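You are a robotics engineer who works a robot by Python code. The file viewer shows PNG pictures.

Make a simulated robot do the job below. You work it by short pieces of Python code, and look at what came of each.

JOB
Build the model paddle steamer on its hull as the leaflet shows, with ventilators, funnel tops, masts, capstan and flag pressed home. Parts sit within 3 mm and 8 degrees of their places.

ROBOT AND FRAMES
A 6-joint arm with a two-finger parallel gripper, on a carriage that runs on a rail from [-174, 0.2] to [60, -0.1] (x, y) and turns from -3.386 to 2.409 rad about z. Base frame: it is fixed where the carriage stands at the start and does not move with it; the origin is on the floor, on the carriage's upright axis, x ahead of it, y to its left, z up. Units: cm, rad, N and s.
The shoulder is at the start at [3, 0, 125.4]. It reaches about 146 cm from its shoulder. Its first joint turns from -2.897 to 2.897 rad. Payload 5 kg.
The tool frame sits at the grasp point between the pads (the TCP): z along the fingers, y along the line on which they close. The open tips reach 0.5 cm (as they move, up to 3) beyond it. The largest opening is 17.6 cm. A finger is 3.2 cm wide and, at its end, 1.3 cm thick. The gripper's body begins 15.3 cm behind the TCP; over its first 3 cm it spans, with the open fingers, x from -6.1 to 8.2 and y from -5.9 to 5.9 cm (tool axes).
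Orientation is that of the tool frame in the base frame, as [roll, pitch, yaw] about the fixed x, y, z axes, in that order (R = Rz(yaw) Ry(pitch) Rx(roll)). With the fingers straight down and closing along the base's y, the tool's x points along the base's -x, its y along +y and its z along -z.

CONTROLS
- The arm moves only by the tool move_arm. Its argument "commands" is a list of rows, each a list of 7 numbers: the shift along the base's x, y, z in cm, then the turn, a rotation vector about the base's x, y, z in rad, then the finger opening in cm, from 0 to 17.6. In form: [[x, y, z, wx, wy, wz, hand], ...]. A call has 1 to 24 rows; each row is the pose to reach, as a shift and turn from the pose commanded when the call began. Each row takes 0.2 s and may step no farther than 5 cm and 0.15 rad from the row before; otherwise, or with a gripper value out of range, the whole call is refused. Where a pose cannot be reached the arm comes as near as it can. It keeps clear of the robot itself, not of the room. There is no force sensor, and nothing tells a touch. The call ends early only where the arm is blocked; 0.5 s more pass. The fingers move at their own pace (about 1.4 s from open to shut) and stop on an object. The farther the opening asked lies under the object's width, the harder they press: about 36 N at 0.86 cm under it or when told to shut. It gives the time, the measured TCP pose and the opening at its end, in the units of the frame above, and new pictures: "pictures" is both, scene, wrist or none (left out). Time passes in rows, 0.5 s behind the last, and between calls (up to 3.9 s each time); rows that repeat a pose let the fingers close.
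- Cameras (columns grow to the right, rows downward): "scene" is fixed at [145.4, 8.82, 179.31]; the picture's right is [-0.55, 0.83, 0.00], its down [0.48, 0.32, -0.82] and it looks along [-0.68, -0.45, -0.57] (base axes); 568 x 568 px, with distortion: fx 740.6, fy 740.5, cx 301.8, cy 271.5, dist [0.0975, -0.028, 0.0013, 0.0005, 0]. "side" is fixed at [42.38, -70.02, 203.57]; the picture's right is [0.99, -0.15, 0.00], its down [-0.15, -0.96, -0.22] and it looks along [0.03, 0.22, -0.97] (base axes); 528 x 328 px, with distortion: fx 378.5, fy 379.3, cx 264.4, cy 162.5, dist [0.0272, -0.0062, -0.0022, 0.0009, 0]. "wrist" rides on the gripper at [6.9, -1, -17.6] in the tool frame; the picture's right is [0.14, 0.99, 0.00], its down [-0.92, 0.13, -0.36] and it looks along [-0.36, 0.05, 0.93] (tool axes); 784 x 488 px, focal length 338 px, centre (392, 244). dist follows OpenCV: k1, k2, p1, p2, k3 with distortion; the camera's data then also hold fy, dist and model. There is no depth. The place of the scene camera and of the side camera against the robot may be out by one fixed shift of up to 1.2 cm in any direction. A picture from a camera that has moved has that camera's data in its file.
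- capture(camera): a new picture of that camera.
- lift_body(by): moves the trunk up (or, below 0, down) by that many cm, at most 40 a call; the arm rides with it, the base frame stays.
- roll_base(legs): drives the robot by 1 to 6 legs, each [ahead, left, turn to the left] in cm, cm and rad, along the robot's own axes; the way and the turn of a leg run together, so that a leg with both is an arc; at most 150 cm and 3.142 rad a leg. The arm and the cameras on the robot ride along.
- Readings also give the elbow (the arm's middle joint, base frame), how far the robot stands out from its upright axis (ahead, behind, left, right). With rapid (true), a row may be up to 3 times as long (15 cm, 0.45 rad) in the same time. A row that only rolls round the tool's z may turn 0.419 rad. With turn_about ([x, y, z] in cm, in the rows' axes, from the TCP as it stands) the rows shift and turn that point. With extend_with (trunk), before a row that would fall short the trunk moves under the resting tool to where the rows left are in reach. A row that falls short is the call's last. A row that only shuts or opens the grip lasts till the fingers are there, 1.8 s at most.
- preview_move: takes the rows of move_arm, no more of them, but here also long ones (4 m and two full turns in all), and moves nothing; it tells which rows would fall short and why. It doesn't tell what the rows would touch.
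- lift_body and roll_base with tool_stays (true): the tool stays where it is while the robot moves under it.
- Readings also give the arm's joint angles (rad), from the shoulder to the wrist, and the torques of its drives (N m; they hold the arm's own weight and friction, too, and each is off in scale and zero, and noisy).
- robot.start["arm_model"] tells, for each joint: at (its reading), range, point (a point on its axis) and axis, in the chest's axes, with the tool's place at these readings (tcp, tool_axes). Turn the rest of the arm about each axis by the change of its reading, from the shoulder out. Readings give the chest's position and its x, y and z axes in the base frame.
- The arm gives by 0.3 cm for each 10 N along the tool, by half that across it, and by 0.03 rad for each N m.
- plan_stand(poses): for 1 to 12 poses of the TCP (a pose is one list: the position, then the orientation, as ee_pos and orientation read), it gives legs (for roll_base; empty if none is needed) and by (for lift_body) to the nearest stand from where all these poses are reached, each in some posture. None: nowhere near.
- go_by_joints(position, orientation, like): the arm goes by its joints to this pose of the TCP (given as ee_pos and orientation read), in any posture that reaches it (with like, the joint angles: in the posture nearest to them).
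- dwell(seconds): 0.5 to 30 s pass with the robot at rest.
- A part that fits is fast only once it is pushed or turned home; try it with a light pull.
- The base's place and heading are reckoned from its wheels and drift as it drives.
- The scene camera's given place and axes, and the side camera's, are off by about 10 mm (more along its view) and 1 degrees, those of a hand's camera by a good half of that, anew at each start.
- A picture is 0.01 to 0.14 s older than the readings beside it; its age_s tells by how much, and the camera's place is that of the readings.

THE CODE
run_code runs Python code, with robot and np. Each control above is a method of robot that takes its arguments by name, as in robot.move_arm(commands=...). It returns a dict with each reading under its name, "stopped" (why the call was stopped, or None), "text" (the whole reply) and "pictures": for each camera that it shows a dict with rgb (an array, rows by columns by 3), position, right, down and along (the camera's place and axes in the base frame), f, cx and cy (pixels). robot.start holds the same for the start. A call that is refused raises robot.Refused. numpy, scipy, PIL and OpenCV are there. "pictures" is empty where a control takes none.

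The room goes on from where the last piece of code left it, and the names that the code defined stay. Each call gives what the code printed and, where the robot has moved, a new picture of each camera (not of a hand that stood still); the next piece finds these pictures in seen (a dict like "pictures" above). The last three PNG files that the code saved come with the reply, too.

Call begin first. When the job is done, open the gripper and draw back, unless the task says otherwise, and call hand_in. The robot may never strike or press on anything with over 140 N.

Request:
begin()

```text
The code runs in /workdir/runs/start0.
t: 0.0
ee_pos: [-3.73, -65.14, 118.15]
orientation: [3.141, 0.0, 3.141]
finger_gap: 17.62
joint angles: [1.676, 0.415, 0.0, 1.983, 0.0, 0.742, -1.676]
joint torques: [1.76, -44.96, -1.32, -17.0, 0.3, 0.45, -0.48]
elbow: [-0.15, -29.96, 183.04]
trunk travel left (down, up): [-22.1, 12.9]
robot x, y, heading: [0.23, 0.29, 0.001]
stands out: [83.0, 197.1, 33.9, 77.1]
chest position: [-0.04, 0.04, 125.37]
chest axes: [[1.0, 0.0, 0.0], [0.0, 1.0, 0.0], [0.0, 0.0, 1.0]]
at 0 s; pictures: scene, wrist, side
```

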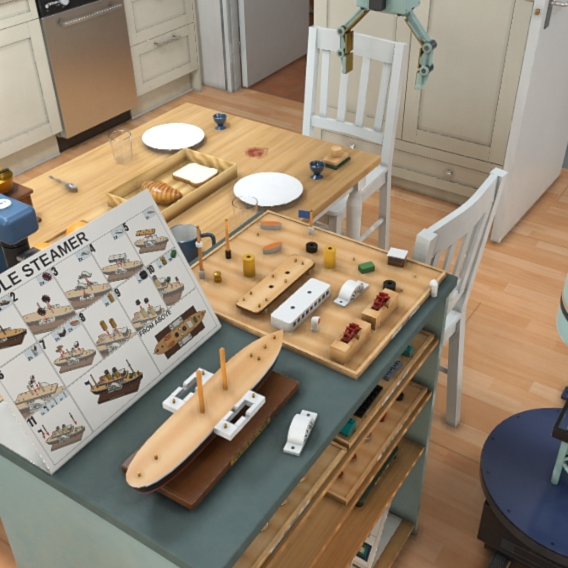

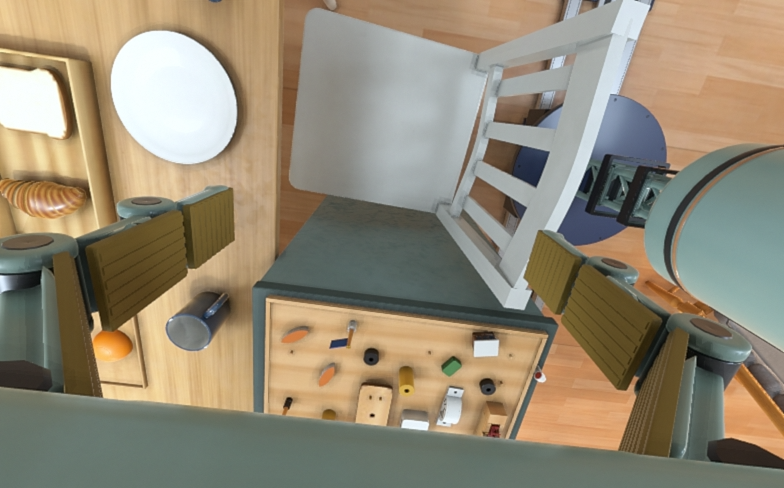

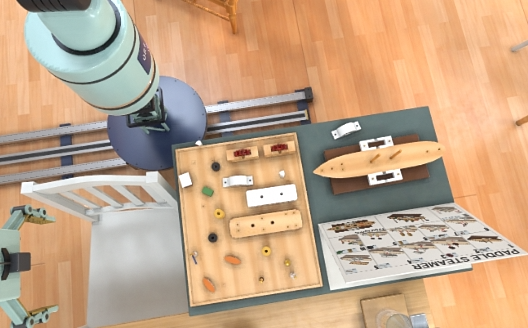

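```python
import json, os, time
print(os.getcwd(), os.listdir('.'))
for k,v in robot.start.items():
    if k!='pictures': print(k, v)
for k,v in robot.start['pictures'].items():
    print(k, {a:(b if a!='rgb' else b.shape) for a,b in v.items()})
from PIL import Image
def save(img,name,box=None,s=1):
    im=Image.fromarray(img)
    if box: im=im.crop(box)
    im=im.resize((int(im.width*s),int(im.height*s)),Image.LANCZOS)
    im.save(name)
P=robot.start['pictures']
save(P['scene']['rgb'],'a.png',(0,170,470,540),3)
save(P['side']['rgb'],'b.png',(160,90,528,328),4)
print([m for m in dir(robot) if not m.startswith('_')])
```

```text
/workdir/runs/start0 ['now.json', '.link', '.new', '.mark', '.shown', 'printed.txt', 'pics']
stopped None
text t: 0.0
ee_pos: [-3.73, -65.14, 118.15]
orientation: [3.141, 0.0, 3.141]
finger_gap: 17.62
joint angles: [1.676, 0.415, 0.0, 1.983, 0.0, 0.742, -1.676]
joint torques: [1.76, -44.96, -1.32, -17.0, 0.3, 0.45, -0.48]
elbow: [-0.15, -29.96, 183.04]
trunk travel left (down, up): [-22.1, 12.9]
robot x, y, heading: [0.23, 0.29, 0.001]
stands out: [83.0, 197.1, 33.9, 77.1]
chest position: [-0.04, 0.04, 125.37]
chest axes: [[1.0, 0.0, 0.0], [0.0, 1.0, 0.0], [0.0, 0.0, 1.0]]
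t 0.0
ee_pos [-3.73, -65.14, 118.15]
orientation [3.141, 0.0, 3.141]
finger_gap 17.62
joint angles [1.676, 0.415, 0.0, 1.983, 0.0, 0.742, -1.676]
joint torques [1.76, -44.96, -1.32, -17.0, 0.3, 0.45, -0.48]
elbow [-0.15, -29.96, 183.04]
trunk travel left (down, up) [-22.1, 12.9]
robot x, y, heading [0.23, 0.29, 0.001]
stands out [83.0, 197.1, 33.9, 77.1]
chest position [-0.04, 0.04, 125.37]
chest axes [[1.0, 0.0, 0.0], [0.0, 1.0, 0.0], [0.0, 0.0, 1.0]]
arm_model {'at': [1.67552, 0.41574, 0.0, 1.98339, 0.0, 0.74246, -1.67552], 'range': [[-2.86234, 2.86234], [-1.46608, 2.05949], [0.0, 0.0], [0.03491, 2.56563], [-2.86234, 2.86234], [-2.00713, 2.00713], [-3.00197, 3.00197]], 'point': [[3.0, 0.0, -17.8], [3.0, 0.0, 0.0], [2.18, -7.83, 17.83], [-0.17, -30.19, 57.61], [-1.58, -43.61, 49.56], [-3.84, -65.12, 25.99], [-3.84, -65.12, 18.99]], 'axis': [[0.0, 0.0, -1.0], [0.9945, -0.1045, 0.0], [0.0, 0.0, 0.0], [0.9945, -0.1045, 0.0], [-0.0707, -0.6724, -0.7368], [0.9945, -0.1045, 0.0], [-0.0001, 0.0, -1.0]], 'slides': [False, False, False, False, False, False, False], 'tcp': [-3.84, -65.12, -7.31], 'tool_axes': [[-1.0, -0.0001, 0.0001], [-0.0001, 1.0, 0.0], [-0.0001, 0.0, -1.0]]}
scene {'position': array([145.4 ,   8.82, 179.31]), 'right': array([-0.5513,  0.8343,  0.    ]), 'down': array([ 0.4768,  0.315 , -0.8206]), 'along': array([-0.6847, -0.4524, -0.5714]), 'f': 740.6, 'cx': 301.8, 'cy': 271.5, 'fy': 740.5, 'dist': array([ 0.0975, -0.028 ,  0.0013,  0.0005,  0.    ]), 'model': 'radial', 'age_s': 0.027, 'rgb': (568, 568, 3)}
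wrist {'position': array([-10.9 , -65.99, 135.59]), 'right': array([-1.379e-01,  9.905e-01,  7.000e-04]), 'down': array([0.9233, 0.1283, 0.3619]), 'along': array([ 0.3585,  0.0505, -0.9321]), 'f': 338.1, 'cx': 392.0, 'cy': 244.0, 'age_s': 0.017, 'rgb': (488, 784, 3)}
side {'position': array([ 42.38, -70.02, 203.57]), 'right': array([ 0.988 , -0.1544,  0.    ]), 'down': array([-0.1506, -0.9632, -0.2227]), 'along': array([ 0.0344,  0.22  , -0.9749]), 'f': 378.5, 'cx': 264.4, 'cy': 162.5, 'fy': 379.3, 'dist': array([ 0.0272, -0.0062, -0.0022,  0.0009,  0.    ]), 'model': 'radial', 'age_s': 0.025, 'rgb': (328, 528, 3)}
['Refused', 'start']
at 0 s; pictures: a.png, b.png
```

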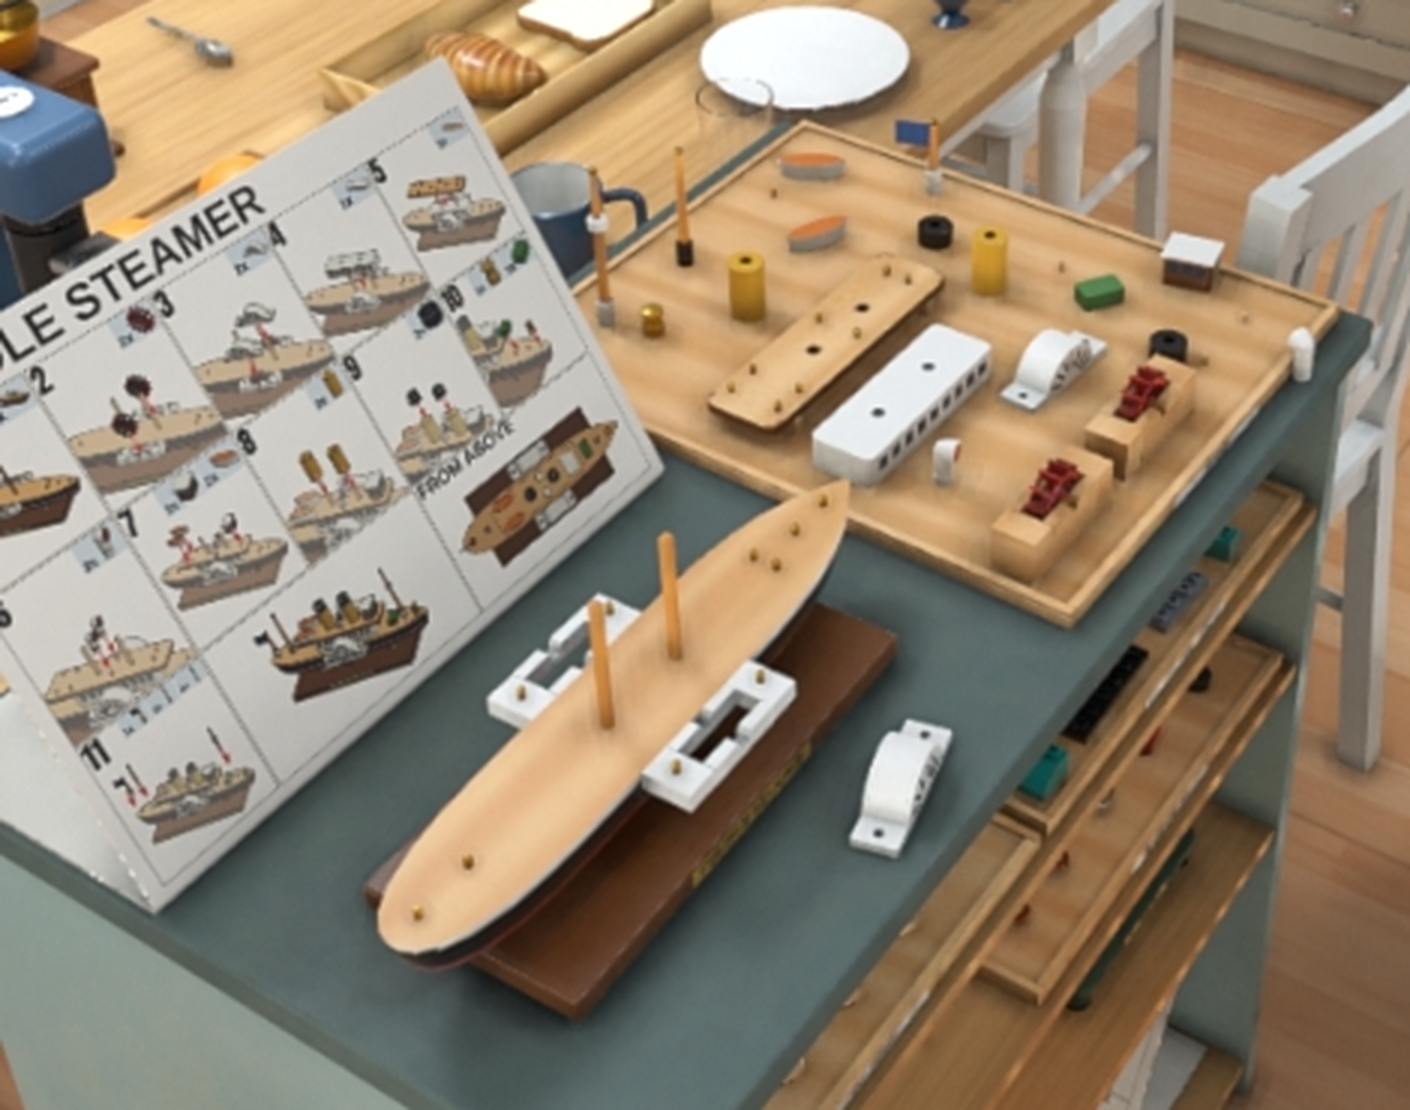

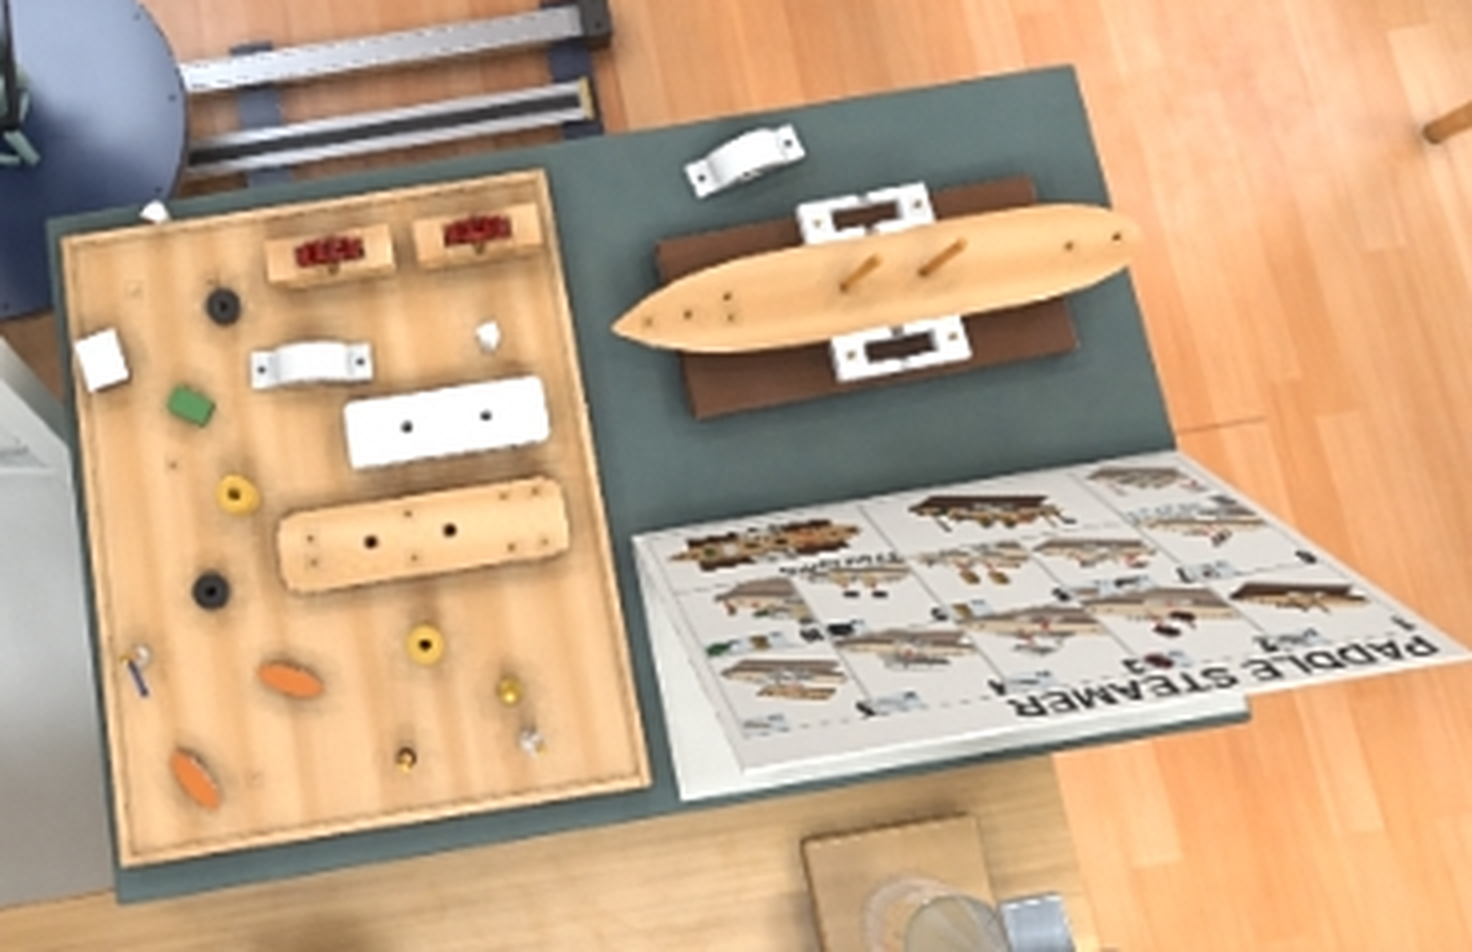

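```python
lib = r'''
import numpy as np, cv2, pickle, os
from PIL import Image, ImageDraw
from scipy.spatial.transform import Rotation as Rot
from scipy.optimize import least_squares
np.set_printoptions(precision=3,suppress=True,linewidth=160)
def camR(c): return np.array([c['right'],c['down'],c['along']])
def camK(c): return np.array([[c['f'],0,c['cx']],[0,c.get('fy',c['f']),c['cy']],[0,0,1.]])
def proj(c,X):
    X=np.atleast_2d(np.array(X,float)); Y=(X-c['position'])@camR(c).T
    uv,_=cv2.projectPoints(Y.reshape(-1,1,3),np.zeros(3),np.zeros(3),camK(c),np.array(c.get('dist',np.zeros(5)),float))
    return uv.reshape(-1,2)
def ray(c,uv):
    p=cv2.undistortPoints(np.array(uv,float).reshape(-1,1,2),camK(c),np.array(c.get('dist',np.zeros(5)),float)).reshape(2)
    d=np.array([p[0],p[1],1.])@camR(c); return np.array(c['position'],float),d/np.linalg.norm(d)
def onz(c,uv,z):
    o,d=ray(c,uv); return o+d*(z-o[2])/d[2]
def tri(obs):
    A=np.zeros((3,3));b=np.zeros(3);rs=[ray(c,uv) for c,uv in obs]
    for o,d in rs:
        M=np.eye(3)-np.outer(d,d);A+=M;b+=M@o
    X=np.linalg.solve(A,b)
    return X,[round(float(np.linalg.norm(np.cross(X-o,d))),3) for o,d in rs]
def save(img,name,box=None,s=1,grid=0):
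    if isinstance(img,dict): img=img['rgb']
    im=Image.fromarray(img)
    if box is None: box=(0,0,im.width,im.height)
    box=tuple(int(round(b)) for b in box)
    im=im.crop(box)
    im=im.resize((int(im.width*s),int(im.height*s)),Image.BICUBIC)
    if grid:
        d=ImageDraw.Draw(im)
        for x in range((box[0]//grid+1)*grid,box[2],grid):
            X=(x+.5-box[0])*s; d.line([(X,0),(X,8)],fill=(255,0,255)); d.text((X+2,8),str(x),fill=(255,0,255))
            for y in range((box[1]//grid+1)*grid,box[3],grid):
                Y=(y+.5-box[1])*s; d.line([(X-2,Y),(X+2,Y)],fill=(0,255,255)); d.line([(X,Y-2),(X,Y+2)],fill=(0,255,255))
        for y in range((box[1]//grid+1)*grid,box[3],grid):
            Y=(y+.5-box[1])*s; d.line([(0,Y),(8,Y)],fill=(255,0,255)); d.text((10,Y-5),str(y),fill=(255,0,255))
    if name: im.save(name)
    return im
'''
open('lib.py','w').write(lib); exec(lib)
S=P['scene'];D=P['side']
def s_(x,y): return (x/3,170+y/3)
def d_(x,y): return (160+x/4,90+y/4)
pts={'bow':((846,483),(613,327)),'sternpin':((418,912),(1117,237)),'rod1top':((667,535),(877,259)),'rod2top':((597,603),(963,243)),
'rod1bot':((675,657),(845,289)),'rod2bot':((607,726),(923,271)),'trayc':((1070,612),(545,172)),'trayc2':((1336,308),(62,238)),'trayc3':((805,124),(120,862)),
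'leafTR':((443,60),(745,772)),'leafBR':((663,470),(634,537)),'leafBL':((158,908),(1178,451)),'tabc':((1372,322),(47,219)),'funnel':((746,260),(424,645)),'baseC':((578,1000),(1030,178))}
for k,(a,b) in pts.items(): print(k,*tri([(S,s_(*a)),(D,d_(*b))]))
print(open('now.json').read()[:1500]); print(os.listdir('pics'))
```

```text
bow [ 60.444 -50.816  94.036] [0.656, 0.656]
sternpin [ 98.375 -49.692  94.198] [0.371, 0.371]
rod1top [ 77.702 -50.331 102.534] [0.491, 0.491]
rod2top [ 83.738 -50.086 102.487] [0.437, 0.437]
rod1bot [ 77.829 -50.42   93.854] [0.418, 0.418]
rod2bot [ 83.852 -50.057  93.936] [0.509, 0.509]
trayc [ 58.077 -36.672  89.009] [0.439, 0.439]
trayc2 [ 20.103 -36.512  89.108] [0.796, 0.796]
trayc3 [ 19.539 -82.925  88.818] [0.941, 0.941]
leafTR [ 60.006 -80.742 113.473] [0.639, 0.639]
leafBR [ 59.998 -65.763  87.996] [0.577, 0.577]
leafBL [101.841 -65.479  87.822] [0.297, 0.297]
tabc [ 18.792 -34.341  87.935] [0.68, 0.68]
funnel [ 43.175 -71.232  93.029] [0.715, 0.715]
baseC [ 95.37  -42.987  89.216] [0.263, 0.263]
{"scene": "pics/001_scene", "wrist": "pics/001_wrist", "side": "pics/001_side"}
['001_scene.png', '000_scene.png', '000_wrist.json', '000_scene.json', '001_wrist.json', '001_side.png', '001_side.json', '001_wrist.png', '000_wrist.png', '000_side.json', '001_scene.json', '000_side.png']
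at 0 s; pictures: none, as the robot has not moved
```

```python
poses=[[x,y,z,np.pi,0,yaw] for x,y,z,yaw in [(99,-50,96,np.pi),(99,-50,115,np.pi/2),(22,-76,90,np.pi),(26,-35,90,np.pi),(50,-41,90,np.pi),(69,-39,89,np.pi),(50,-41,115,np.pi),(22,-76,112,np.pi)]]
print(robot.plan_stand(poses=poses))
am=robot.start['arm_model']
def fk(q,chest=np.array([0,0,125.37])):
    T=np.eye(4)
    for i in range(7):
        a=np.array(am['axis'][i]);p=np.array(am['point'][i])
        if np.linalg.norm(a)<.5: continue
        R=Rot.from_rotvec(a/np.linalg.norm(a)*(q[i]-am['at'][i])).as_matrix()
        M=np.eye(4);M[:3,:3]=R;M[:3,3]=p-R@p;T=T@M
    return T[:3,:3]@np.array(am['tcp'])+T[:3,3]+chest, T[:3,:3]@np.array(am['tool_axes']).T
pt=np.array(am['point'])
print(np.linalg.norm(pt[3]-pt[1]),np.linalg.norm(pt[5]-pt[3]))
for q4 in [0.035,2.565]:
    q=list(am['at']);q[3]=q4;p,R=fk(q,np.zeros(3));print(np.linalg.norm(p-R[:,2]*33.3-pt[1]))
```

```text
{'stopped': None, 'text': 'legs: [[45.0, -0.06, 0.0], [0.0, 0.0, 0.524]]\nby: 10.0', 'legs': [[45.0, -0.06, 0.0], [0.0, 0.0, 0.524]], 'by': 10.0, 'pictures': {}}
65.11833152039448 47.25884255882703
112.14713205168435
43.97124581101237
at 0 s; pictures: scene, wrist, side
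```

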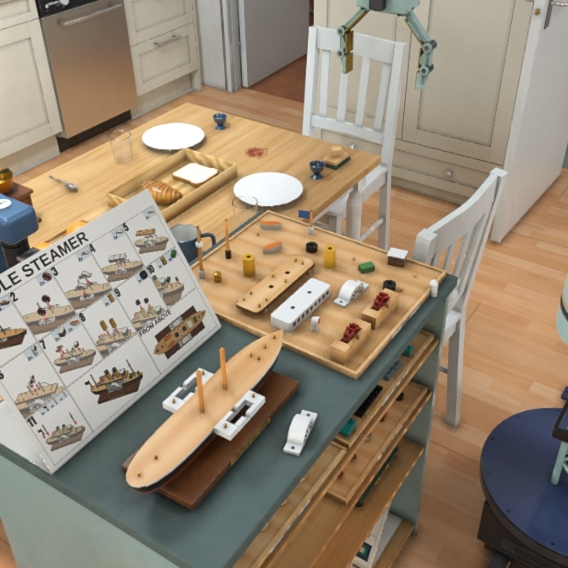

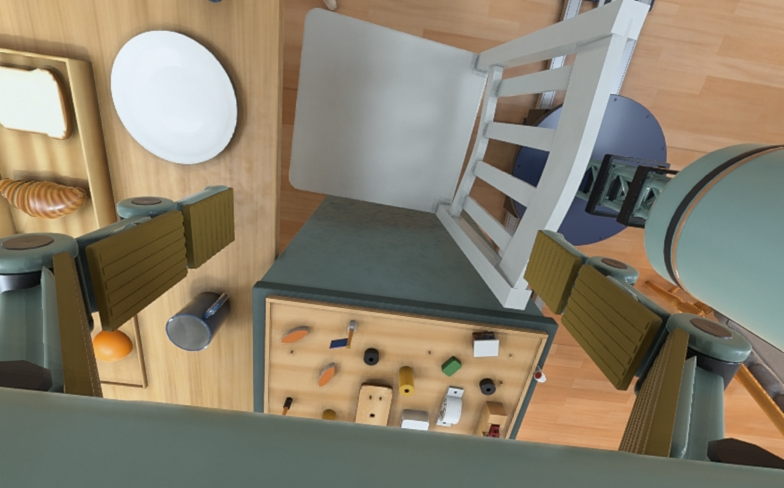

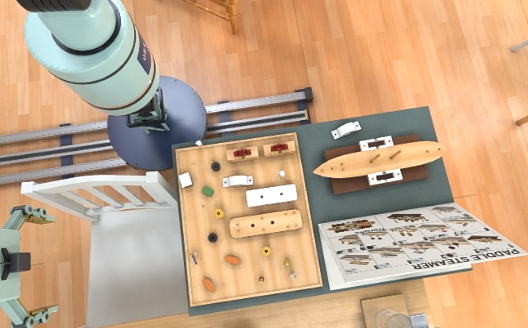

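```python
r=robot.move_arm(commands=[[0,0,3,0,0,0,17.6],[0,0,6,0,0,0,17.6]])
print(r['text'])
r=robot.roll_base(legs=[[55,0,0]])
print(r['text'])
r=robot.lift_body(by=-18,tool_stays=True)
print(r['text'])
```

```text
t: 0.9
ee_pos: [-3.86, -65.03, 124.21]
orientation: [-3.139, 0.0, -3.14]
finger_gap: 17.62
joint angles: [1.676, 0.353, 0.0, 1.93, 0.0, 0.855, -1.676]
joint torques: [3.05, -42.95, 0.14, -17.46, 0.32, 0.55, -0.6]
elbow: [0.17, -26.49, 184.84]
joints allow a turn about the tool's z of: [4.538, -1.222]
trunk travel left (down, up): [-22.1, 12.9]
robot x, y, heading: [0.23, 0.29, 0.001]
stands out: [83.0, 197.1, 33.8, 77.0]
chest position: [-0.04, 0.0, 125.37]
chest axes: [[1.0, 0.0, 0.0], [0.0, 1.0, 0.0004], [0.0, -0.0004, 1.0]]
t: 4.5
ee_pos: [52.8, -65.2, 124.17]
orientation: [-3.141, -0.001, -3.13]
finger_gap: 17.62
joint angles: [1.676, 0.356, 0.0, 1.927, 0.0, 0.859, -1.676]
joint torques: [2.96, -43.57, -1.34, -17.93, 0.36, 0.28, -0.63]
elbow: [56.16, -26.67, 184.45]
trunk travel left (down, up): [-22.1, 12.9]
robot x, y, heading: [55.72, -0.07, 0.016]
stands out: [27.1, 253.2, 33.9, 77.0]
chest position: [55.98, 0.04, 125.35]
chest axes: [[1.0, 0.0095, 0.0], [-0.0095, 1.0, -0.0001], [0.0, 0.0001, 1.0]]
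t: 7.6
ee_pos: [52.84, -65.2, 124.21]
orientation: [-3.141, -0.001, -3.132]
finger_gap: 17.62
joint angles: [1.676, 0.239, 0.0, 1.689, 0.0, 1.213, -1.676]
joint torques: [2.34, -36.76, 0.35, -20.3, 0.13, 0.23, -0.57]
elbow: [57.17, -19.79, 169.67]
trunk travel left (down, up): [-4.1, 30.9]
robot x, y, heading: [55.76, -0.07, 0.016]
stands out: [27.1, 253.2, 33.9, 77.0]
chest position: [55.99, 0.01, 107.76]
chest axes: [[1.0, 0.0095, 0.0], [-0.0095, 1.0, -0.0001], [0.0, 0.0001, 1.0]]
at 8 s; pictures: scene, wrist, side
```

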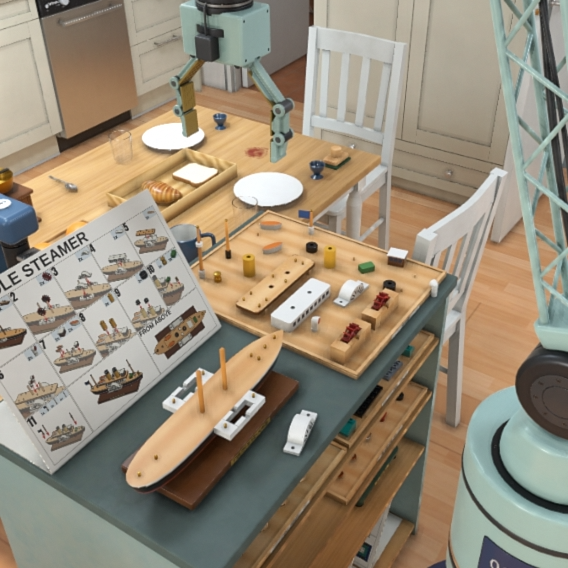

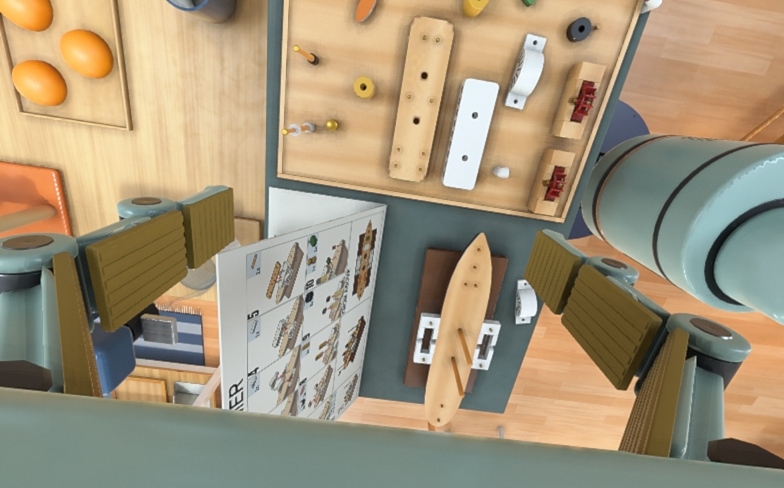

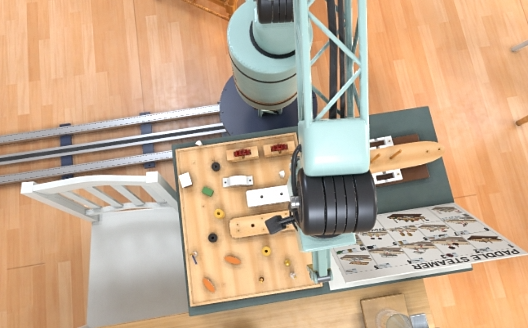

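```python
lib2 = r'''
def RR(yaw,tilt=0.,side=0.):
    # tool down, tool x at heading yaw (deg); tilt>0 swings the fingers away from the camera side
    return Rot.from_euler('z',yaw,degrees=True).as_matrix()@Rot.from_euler('y',tilt,degrees=True).as_matrix()@Rot.from_euler('x',180+side,degrees=True).as_matrix()
def pose_of(r): return np.array(r['ee_pos'],float),Rot.from_euler('xyz',r['orientation']).as_matrix()
def sync(r=None):
    p,R=pose_of(r or ST['r']); ST['p']=p; ST['R']=R
def rows_to(p,R,g,step,rstep,p0=None,R0=None):
    p0=ST['p'] if p0 is None else p0; R0=ST['R'] if R0 is None else R0
    rv=Rot.from_matrix(R@R0.T).as_rotvec()
    n=int(max(1,np.ceil(np.linalg.norm(p-p0)/step-1e-6),np.ceil(np.linalg.norm(rv)/rstep-1e-6)))
    return [(p0+(p-p0)*i/n,Rot.from_rotvec(rv*i/n).as_matrix()@R0,g) for i in range(1,n+1)]
def run_rows(L,quiet=False):
    while L:
        C,L=L[:24],L[24:]
        rows=[[*map(float,p-ST['p']),*map(float,Rot.from_matrix(R@ST['R'].T).as_rotvec()),float(g)] for p,R,g in C]
        r=robot.move_arm(commands=rows); ST['r']=r
        ST['p'],ST['R'],ST['g']=C[-1][0].copy(),C[-1][1].copy(),C[-1][2]
        if r['stopped']:
            print('STOPPED',r['text']); sync(r); raise RuntimeError('stopped')
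    if not quiet: rep()
    return r
def rep(tag=''):
    r=ST['r'];p,R=pose_of(r)
    print(tag,'at',p,'err',p-ST['p'],'rot',Rot.from_matrix(R@ST['R'].T).as_rotvec(),'gap',r['finger_gap'])
def go(p=None,R=None,g=None,step=4.,rstep=.13,hold=0,quiet=False):
    p=ST['p'].copy() if p is None else np.array(p,float); R=ST['R'] if R is None else R; g=ST['g'] if g is None else g
    L=rows_to(p,R,g,step,rstep); L+=[L[-1]]*hold
    return run_rows(L,quiet)
def dgo(d,**k): return go(ST['p']+np.array(d,float),**k)
def snap(name,cam='wrist'):
    r=robot.capture(camera=cam); c=dict(r['pictures'][cam]); rr=r if 'ee_pos' in r else ST['r']
    c['p'],c['R']=pose_of(rr); c['q']=rr['joint angles']; c['gap']=rr['finger_gap']; c['cp']=ST['p'].copy(); c['cR']=ST['R'].copy()
    IM[name]=c; os.makedirs('im',exist_ok=True); pickle.dump(c,open('im/%s.pkl'%name,'wb')); return c
'''
open('lib2.py','w').write(lib2); exec(lib2)
ST={'r':r,'g':17.6}; IM={}; sync()
go([62,-55,124],RR(90))
go([80,-60,116],RR(90,35))
print(ST['R'])
c=snap('leaf0'); print({k:v for k,v in c.items() if k!='rgb'}); print(ST['r']['text'])
```

```text
at [ 62.01 -54.78 123.79] err [ 0.01  0.22 -0.21] rot [-0.004  0.002  0.001] gap 17.62
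 at [ 80.28 -60.23 115.91] err [ 0.28 -0.23 -0.09] rot [-0.002  0.005 -0.005] gap 17.62
[[ 0.     1.     0.   ]
 [ 0.819 -0.    -0.574]
 [-0.574  0.    -0.819]]
{'position': array([ 79.28, -44.64, 126.29]), 'right': array([ 0.99 ,  0.111, -0.084]), 'down': array([ 0.131, -0.547,  0.827]), 'along': array([ 0.046, -0.83 , -0.556]), 'f': 338.1, 'cx': 392.0, 'cy': 244.0, 'age_s': 0.037, 'p': array([ 80.28, -60.23, 115.91]), 'R': array([[ 0.001,  1.   , -0.007],
       [ 0.818, -0.005, -0.575],
       [-0.575, -0.005, -0.818]]), 'q': [1.1, 0.07, 0.0, 2.257, -0.829, 0.375, 1.196], 'gap': 17.62, 'cp': array([ 80., -60., 116.]), 'cR': array([[ 0.   ,  1.   ,  0.   ],
       [ 0.819, -0.   , -0.574],
       [-0.574,  0.   , -0.819]])}
t: 12.4
ee_pos: [80.28, -60.23, 115.91]
orientation: [-3.135, 0.613, 1.57]
finger_gap: 17.62
joint angles: [1.1, 0.07, 0.0, 2.257, -0.829, 0.375, 1.196]
joint torques: [3.54, -25.79, 0.04, -18.95, -0.48, -0.11, -0.38]
elbow: [62.98, -8.06, 172.25]
joints allow a turn about the tool's z of: [1.745, -4.189]
trunk travel left (down, up): [-4.1, 30.9]
robot x, y, heading: [55.76, -0.07, 0.016]
stands out: [35.8, 253.2, 33.9, 62.1]
chest position: [55.99, 0.0, 107.76]
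chest axes: [[1.0, 0.0094, 0.0], [-0.0094, 1.0, 0.0], [0.0, 0.0, 1.0]]
at 12 s; pictures: scene, wrist, side
```

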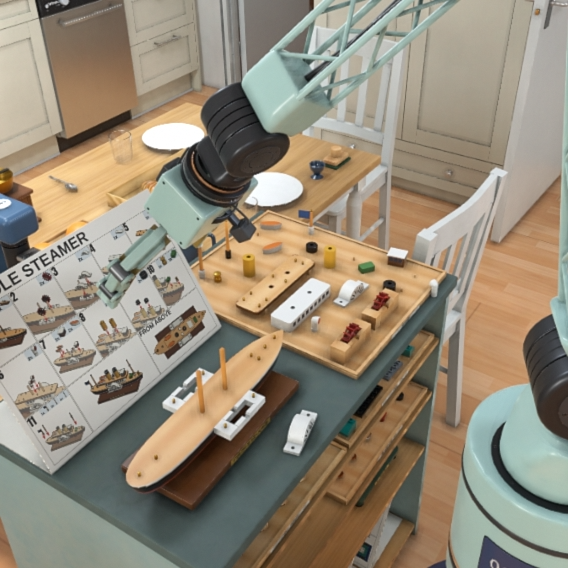

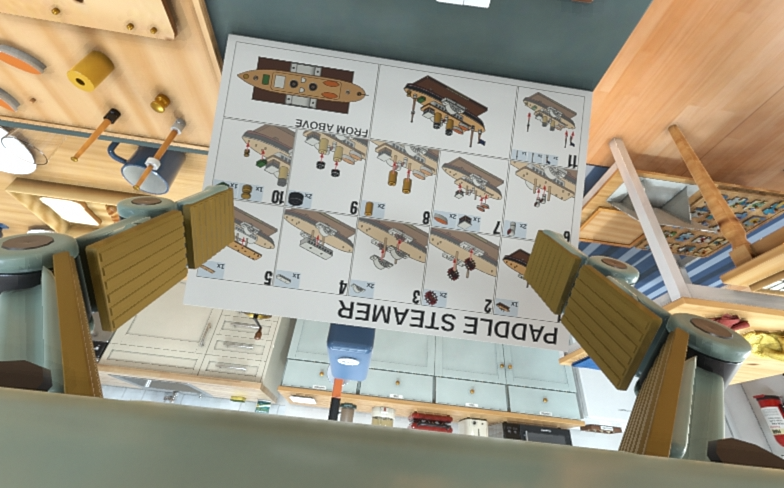

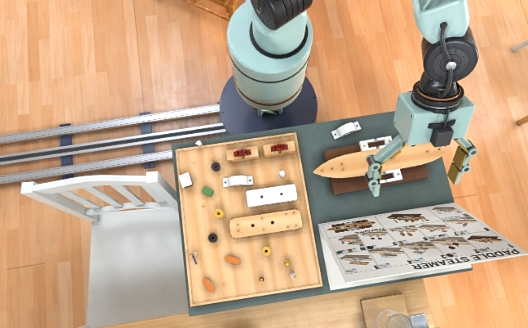

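```python
go([71,-67.5,103.5]); snap('leaf1')
go([81,-67.5,103.5]); snap('leaf2')
go([91,-67.5,103.5]); snap('leaf3')
BR=np.array([60,-65.7,87.9]);BL=np.array([101.9,-65.5,87.9]);TR=np.array([60,-80.7,113.5])
def rect(c,u0,u1,v0,v1,s=40):
    eu=(BR-BL)/np.linalg.norm(BR-BL); ev=(TR-BR)/np.linalg.norm(TR-BR)
    U,V=np.meshgrid(np.arange(u0,u1,1/s),np.arange(v1,v0,-1/s))
    X=BL+U[...,None]*eu+V[...,None]*ev
    uv=proj(c,X.reshape(-1,3)).reshape(*U.shape,2).astype(np.float32)
    return cv2.remap(c['rgb'],uv[...,0],uv[...,1],cv2.INTER_CUBIC)
save(rect(IM['leaf1'],18,43,-1,28,45),'a.png')
save(rect(IM['leaf3'],-1,24,-1,28,45),'b.png')
```

```text
at [ 70.96 -67.7  103.55] err [-0.04 -0.2   0.05] rot [ 0.003 -0.004  0.004] gap 17.62
 at [ 80.92 -67.67 103.34] err [-0.08 -0.17 -0.16] rot [-0.002  0.002  0.001] gap 17.62
 at [ 91.   -67.62 103.36] err [ 0.   -0.12 -0.14] rot [-0.002  0.     0.002] gap 17.62
at 17 s; pictures: scene, wrist, side, a.png, b.png
```

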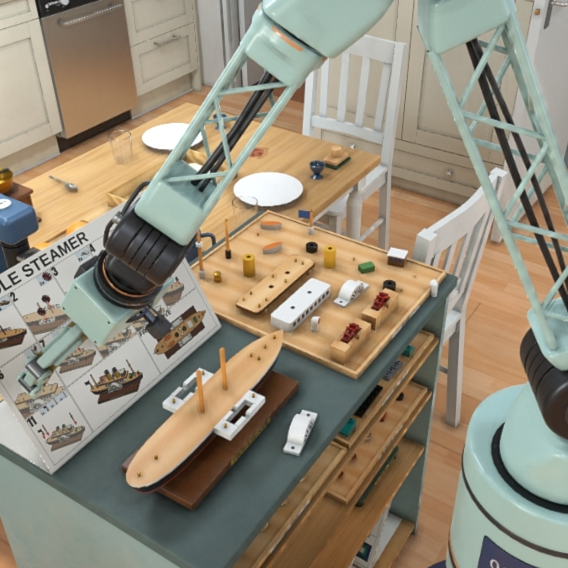

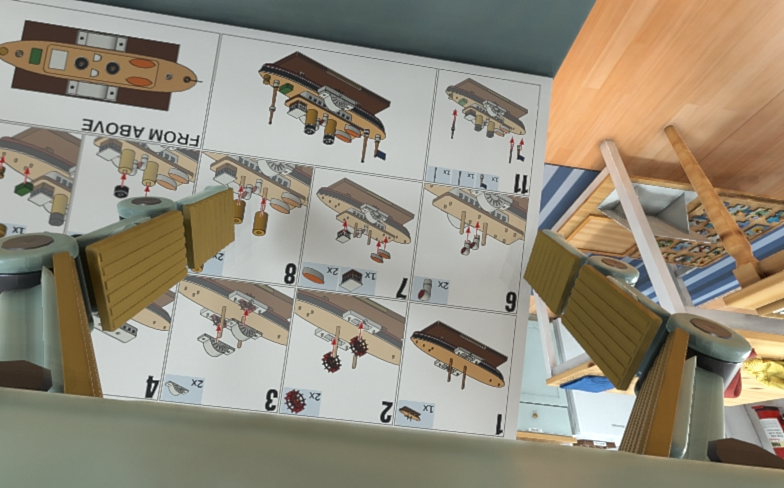

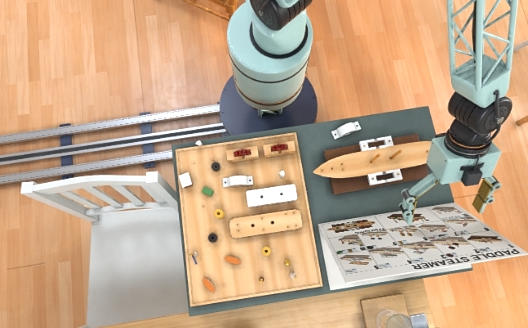

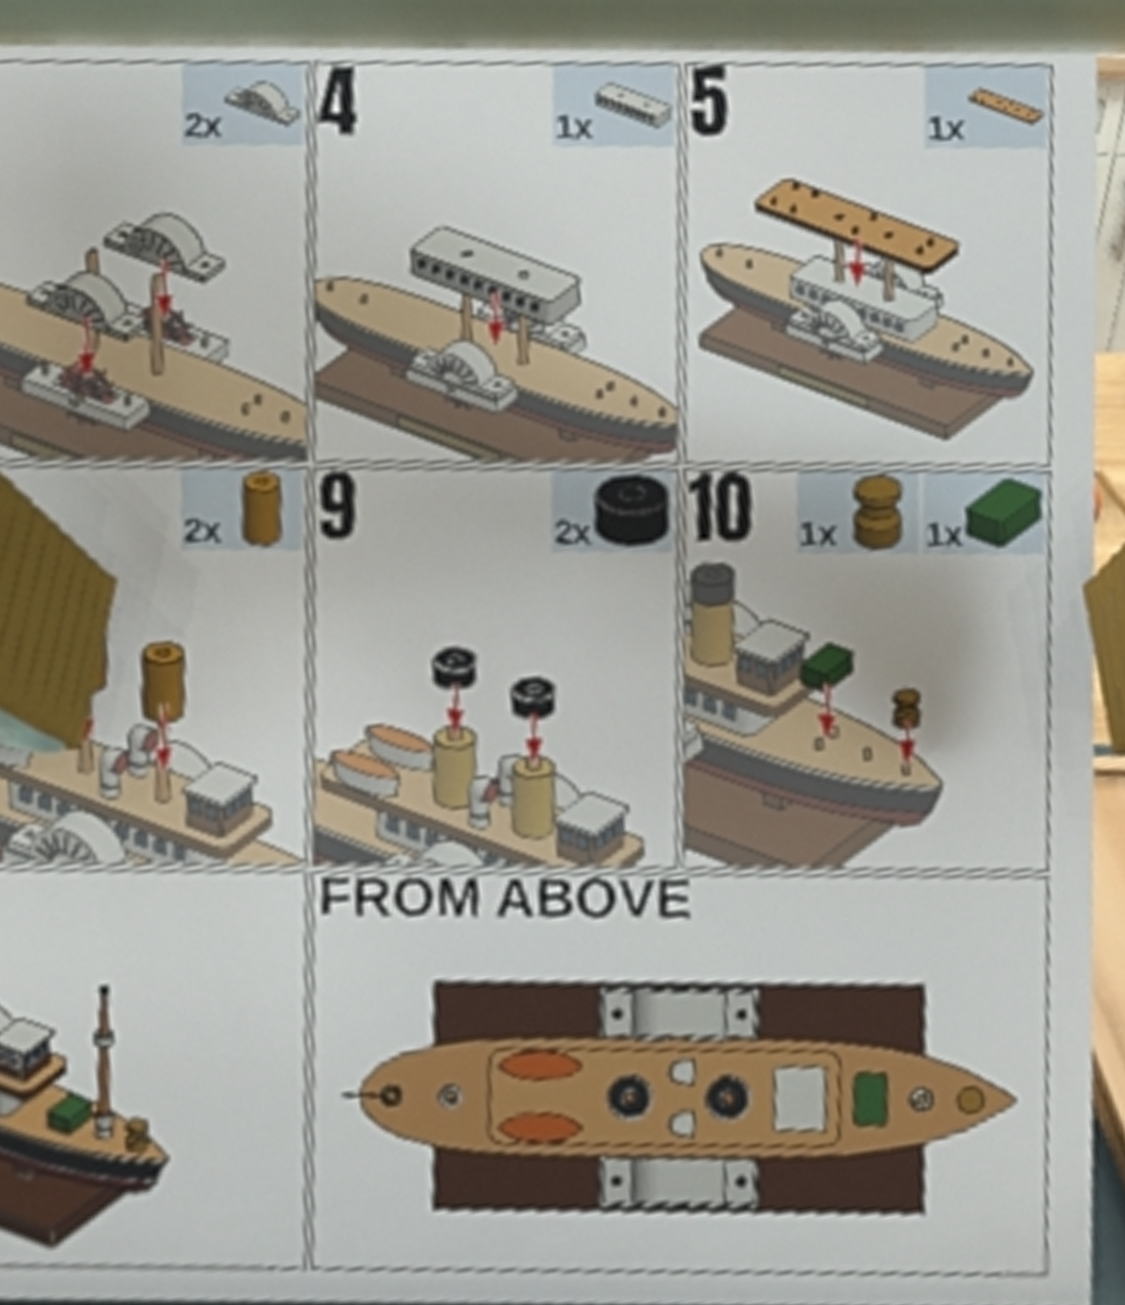

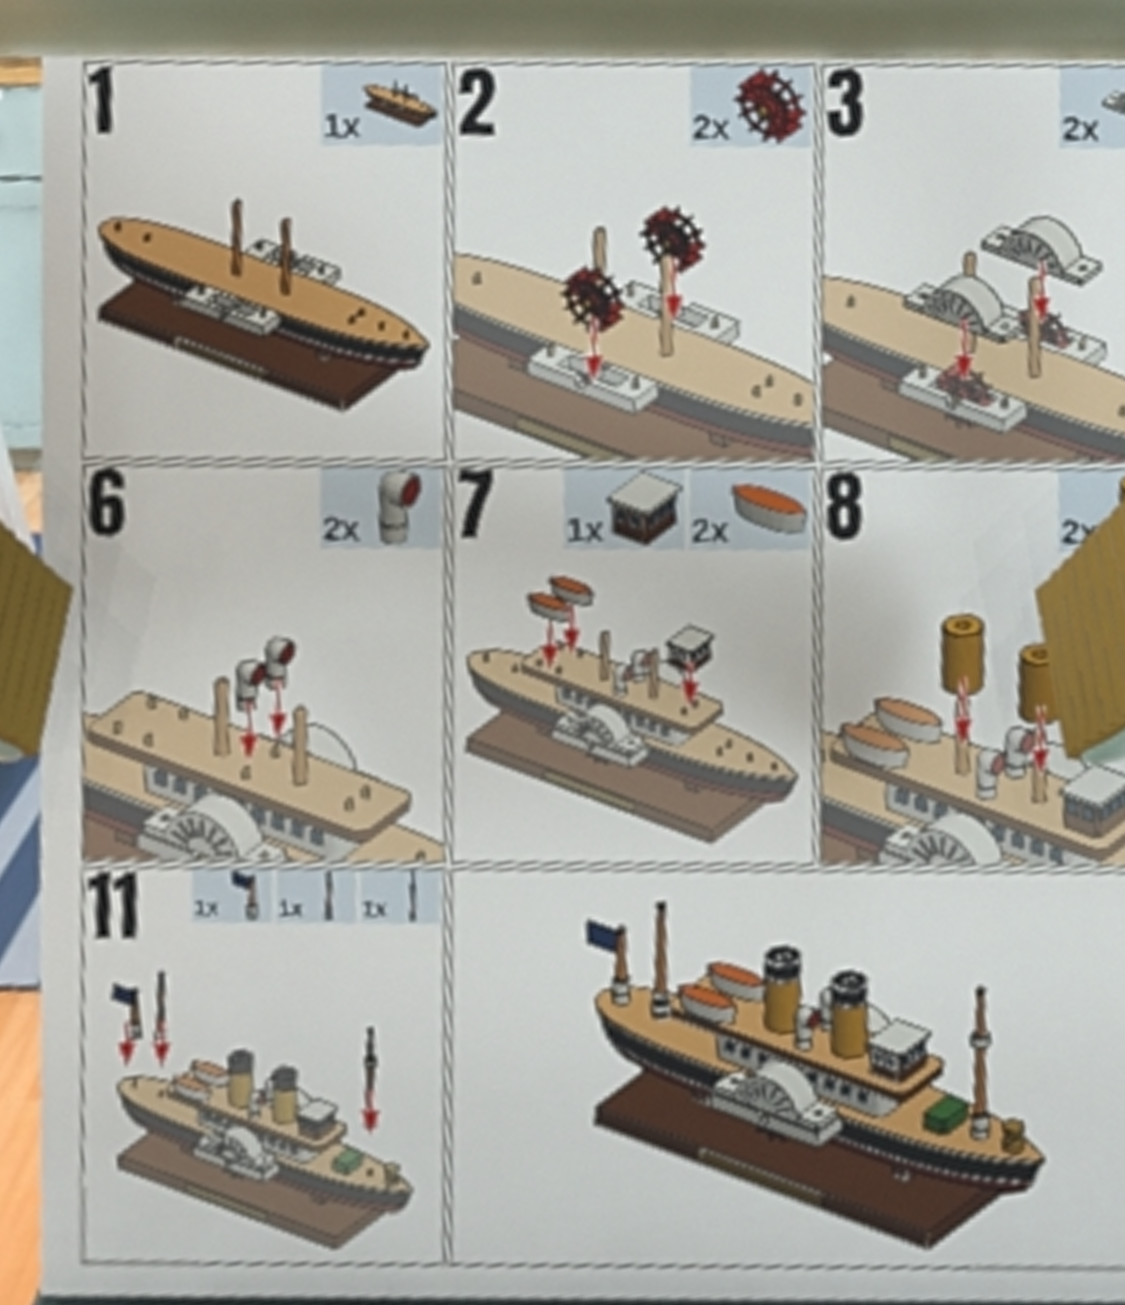

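```python
save(rect(IM['leaf2'],8.5,26,0.5,10,75),'a.png')
save(rect(IM['leaf1'],24.5,41.5,1,8,75),'b.png')
```

```text
at 17 s; pictures: a.png, b.png
```

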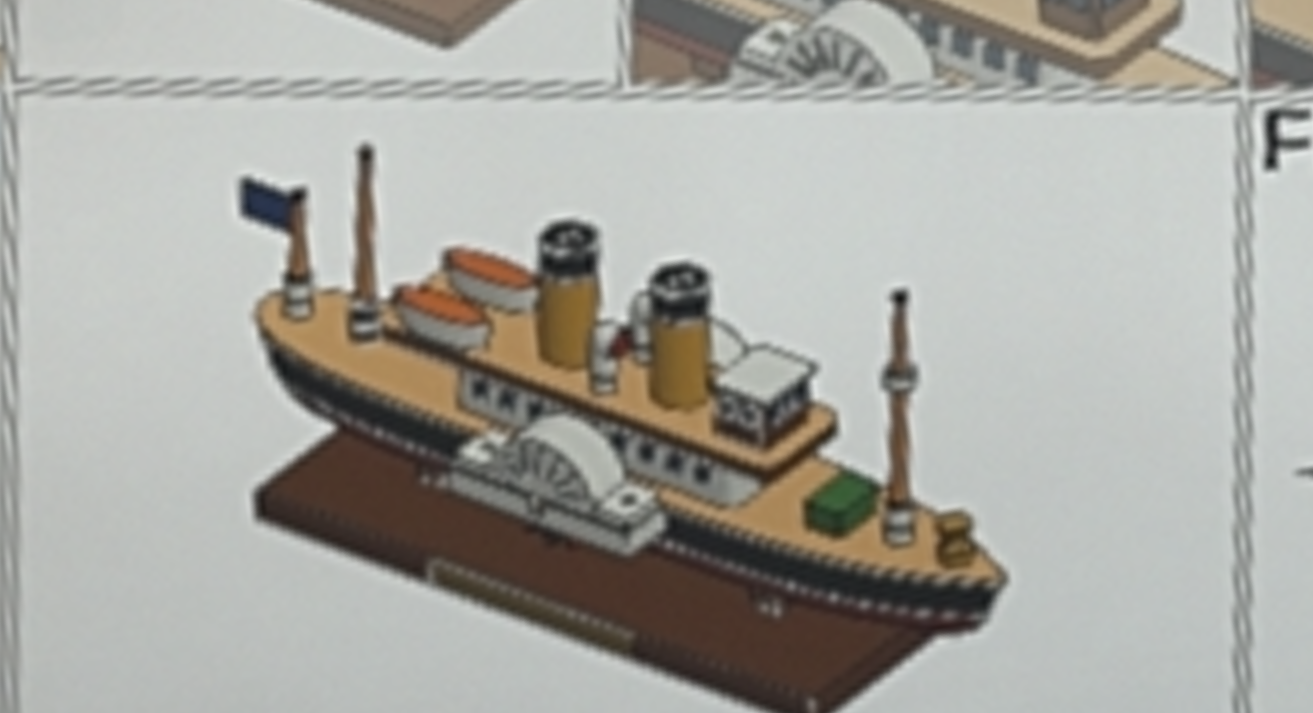

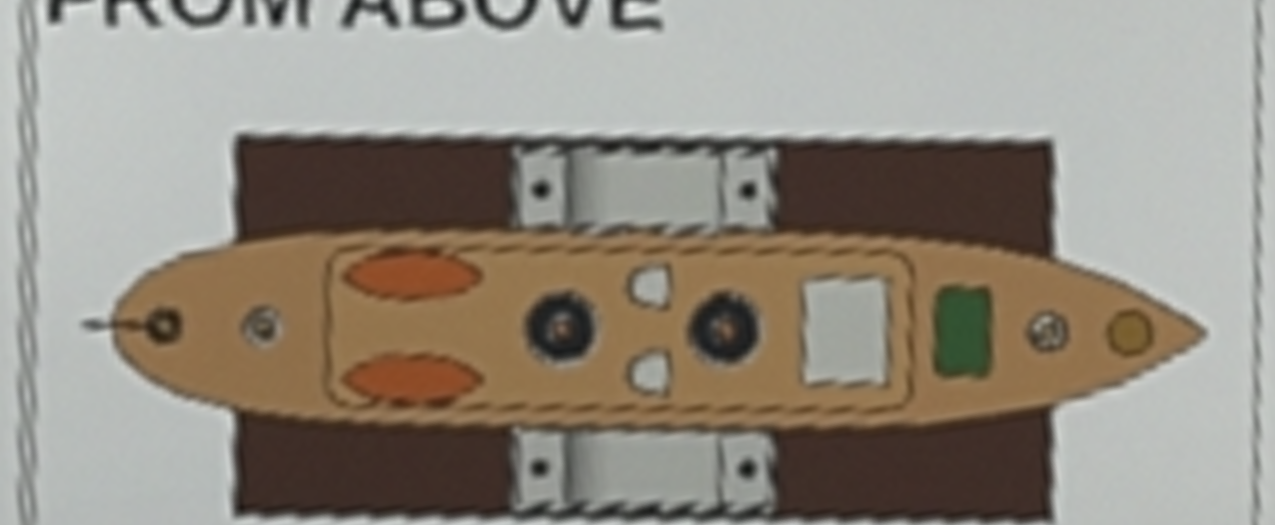

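```python
t0=time.time()
go([88,-58,113])
views=[([90,-52,107],RR(90)),([80,-52,107],RR(90)),([68,-52,107],RR(90)),([68,-50,107],RR(180)),([80,-50,107],RR(180)),([95,-50,107],RR(180)),([85,-54,108],RR(240)),([85,-52,108],RR(140,15)),([85,-52,108],RR(45,-15)),([90,-50,107],RR(0)),([78,-50,107],RR(0)),([64,-50,107],RR(0)),([76,-54,107],RR(-60))]
for i,(p,R) in enumerate(views):
    go(p,R,hold=1); c=snap('h%d'%i)
    pf,Rf=fk(c['q'],np.zeros(3)); ch=np.array(ST['r']['chest axes']).T; print('   fk-meas',ch@pf+ST['r']['chest position']-c['p'],ST['r']['chest position'],Rot.from_matrix(ch@Rf@c['R'].T).as_rotvec())
go([78,-50,107],RR(0))
print(time.time()-t0)
save(IM['h1'],'a.png',None,2)
```

```text
at [ 88.02 -58.16 113.14] err [ 0.02 -0.16  0.14] rot [-0.006 -0.003  0.005] gap 17.57
 at [ 89.81 -51.83 106.95] err [-0.19  0.17 -0.05] rot [-0.004 -0.005 -0.004] gap 17.61
   fk-meas [ 0.082 -0.11   0.019] [56.15, -0.12, 107.71] [0.    0.002 0.001]
 at [ 80.04 -52.22 106.99] err [ 0.04 -0.22 -0.01] rot [-0.    -0.011 -0.002] gap 17.61
   fk-meas [0.095 0.004 0.082] [56.17, -0.11, 107.71] [0.    0.    0.001]
 at [ 67.97 -51.87 107.13] err [-0.03  0.13  0.13] rot [-0.    -0.009 -0.003] gap 17.61
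   fk-meas [-0.079 -0.053  0.018] [55.94, -0.04, 107.74] [-0.     0.     0.001]
 at [ 67.81 -49.93 106.79] err [-0.19  0.07 -0.21] rot [ 0.001 -0.001  0.003] gap 17.61
   fk-meas [-0.019 -0.071  0.1  ] [55.94, -0.05, 107.74] [0.001 0.001 0.002]
 at [ 79.75 -49.9  106.93] err [-0.25  0.1  -0.07] rot [ 0.002  0.009 -0.002] gap 17.61
   fk-meas [-0.002  0.088 -0.002] [55.94, -0.04, 107.74] [ 0.002  0.001 -0.001]
 at [ 95.15 -49.9  106.87] err [ 0.15  0.1  -0.13] rot [ 0.002  0.01  -0.002] gap 17.61
   fk-meas [-0.107  0.101  0.143] [55.94, -0.05, 107.74] [ 0.001  0.    -0.   ]
 at [ 84.64 -53.89 108.2 ] err [-0.36  0.11  0.2 ] rot [-0.    -0.004  0.003] gap 17.61
   fk-meas [ 0.048  0.08  -0.043] [55.94, -0.05, 107.74] [0.    0.    0.002]
 at [ 84.94 -51.92 107.97] err [-0.06  0.08 -0.03] rot [-0.003 -0.003 -0.001] gap 17.61
   fk-meas [-0.086 -0.079  0.121] [55.94, -0.05, 107.74] [-0.    -0.    -0.001]
 at [ 85.11 -52.09 107.89] err [ 0.11 -0.09 -0.11] rot [ 0.001  0.002 -0.004] gap 17.61
   fk-meas [-0.21   0.114  0.043] [55.94, -0.05, 107.74] [0.002 0.    0.001]
 at [ 89.86 -49.93 106.85] err [-0.14  0.07 -0.15] rot [0.001 0.001 0.001] gap 17.61
   fk-meas [-0.054 -0.041  0.211] [55.95, -0.05, 107.74] [-0.     0.001 -0.001]
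 at [ 78.07 -50.37 107.07] err [ 0.07 -0.37  0.07] rot [ 0.003 -0.004  0.   ] gap 17.61
   fk-meas [-0.09  -0.006 -0.023] [55.95, -0.05, 107.74] [-0.002 -0.001 -0.001]
 at [ 64.02 -49.96 106.61] err [ 0.02  0.04 -0.39] rot [ 0.002 -0.004  0.   ] gap 17.61
   fk-meas [-0.142  0.062  0.139] [55.95, -0.04, 107.74] [-0.001 -0.001  0.001]
 at [ 75.95 -53.89 106.91] err [-0.05  0.11 -0.09] rot [-0.     0.001 -0.004] gap 17.61
   fk-meas [-0.08  -0.057  0.056] [55.94, -0.05, 107.74] [-0.    -0.001 -0.001]
 at [ 78.02 -50.01 106.8 ] err [ 0.02 -0.01 -0.2 ] rot [-0.003 -0.003  0.004] gap 17.61
52.82927060127258
at 45 s; pictures: scene, wrist, side, a.png
```

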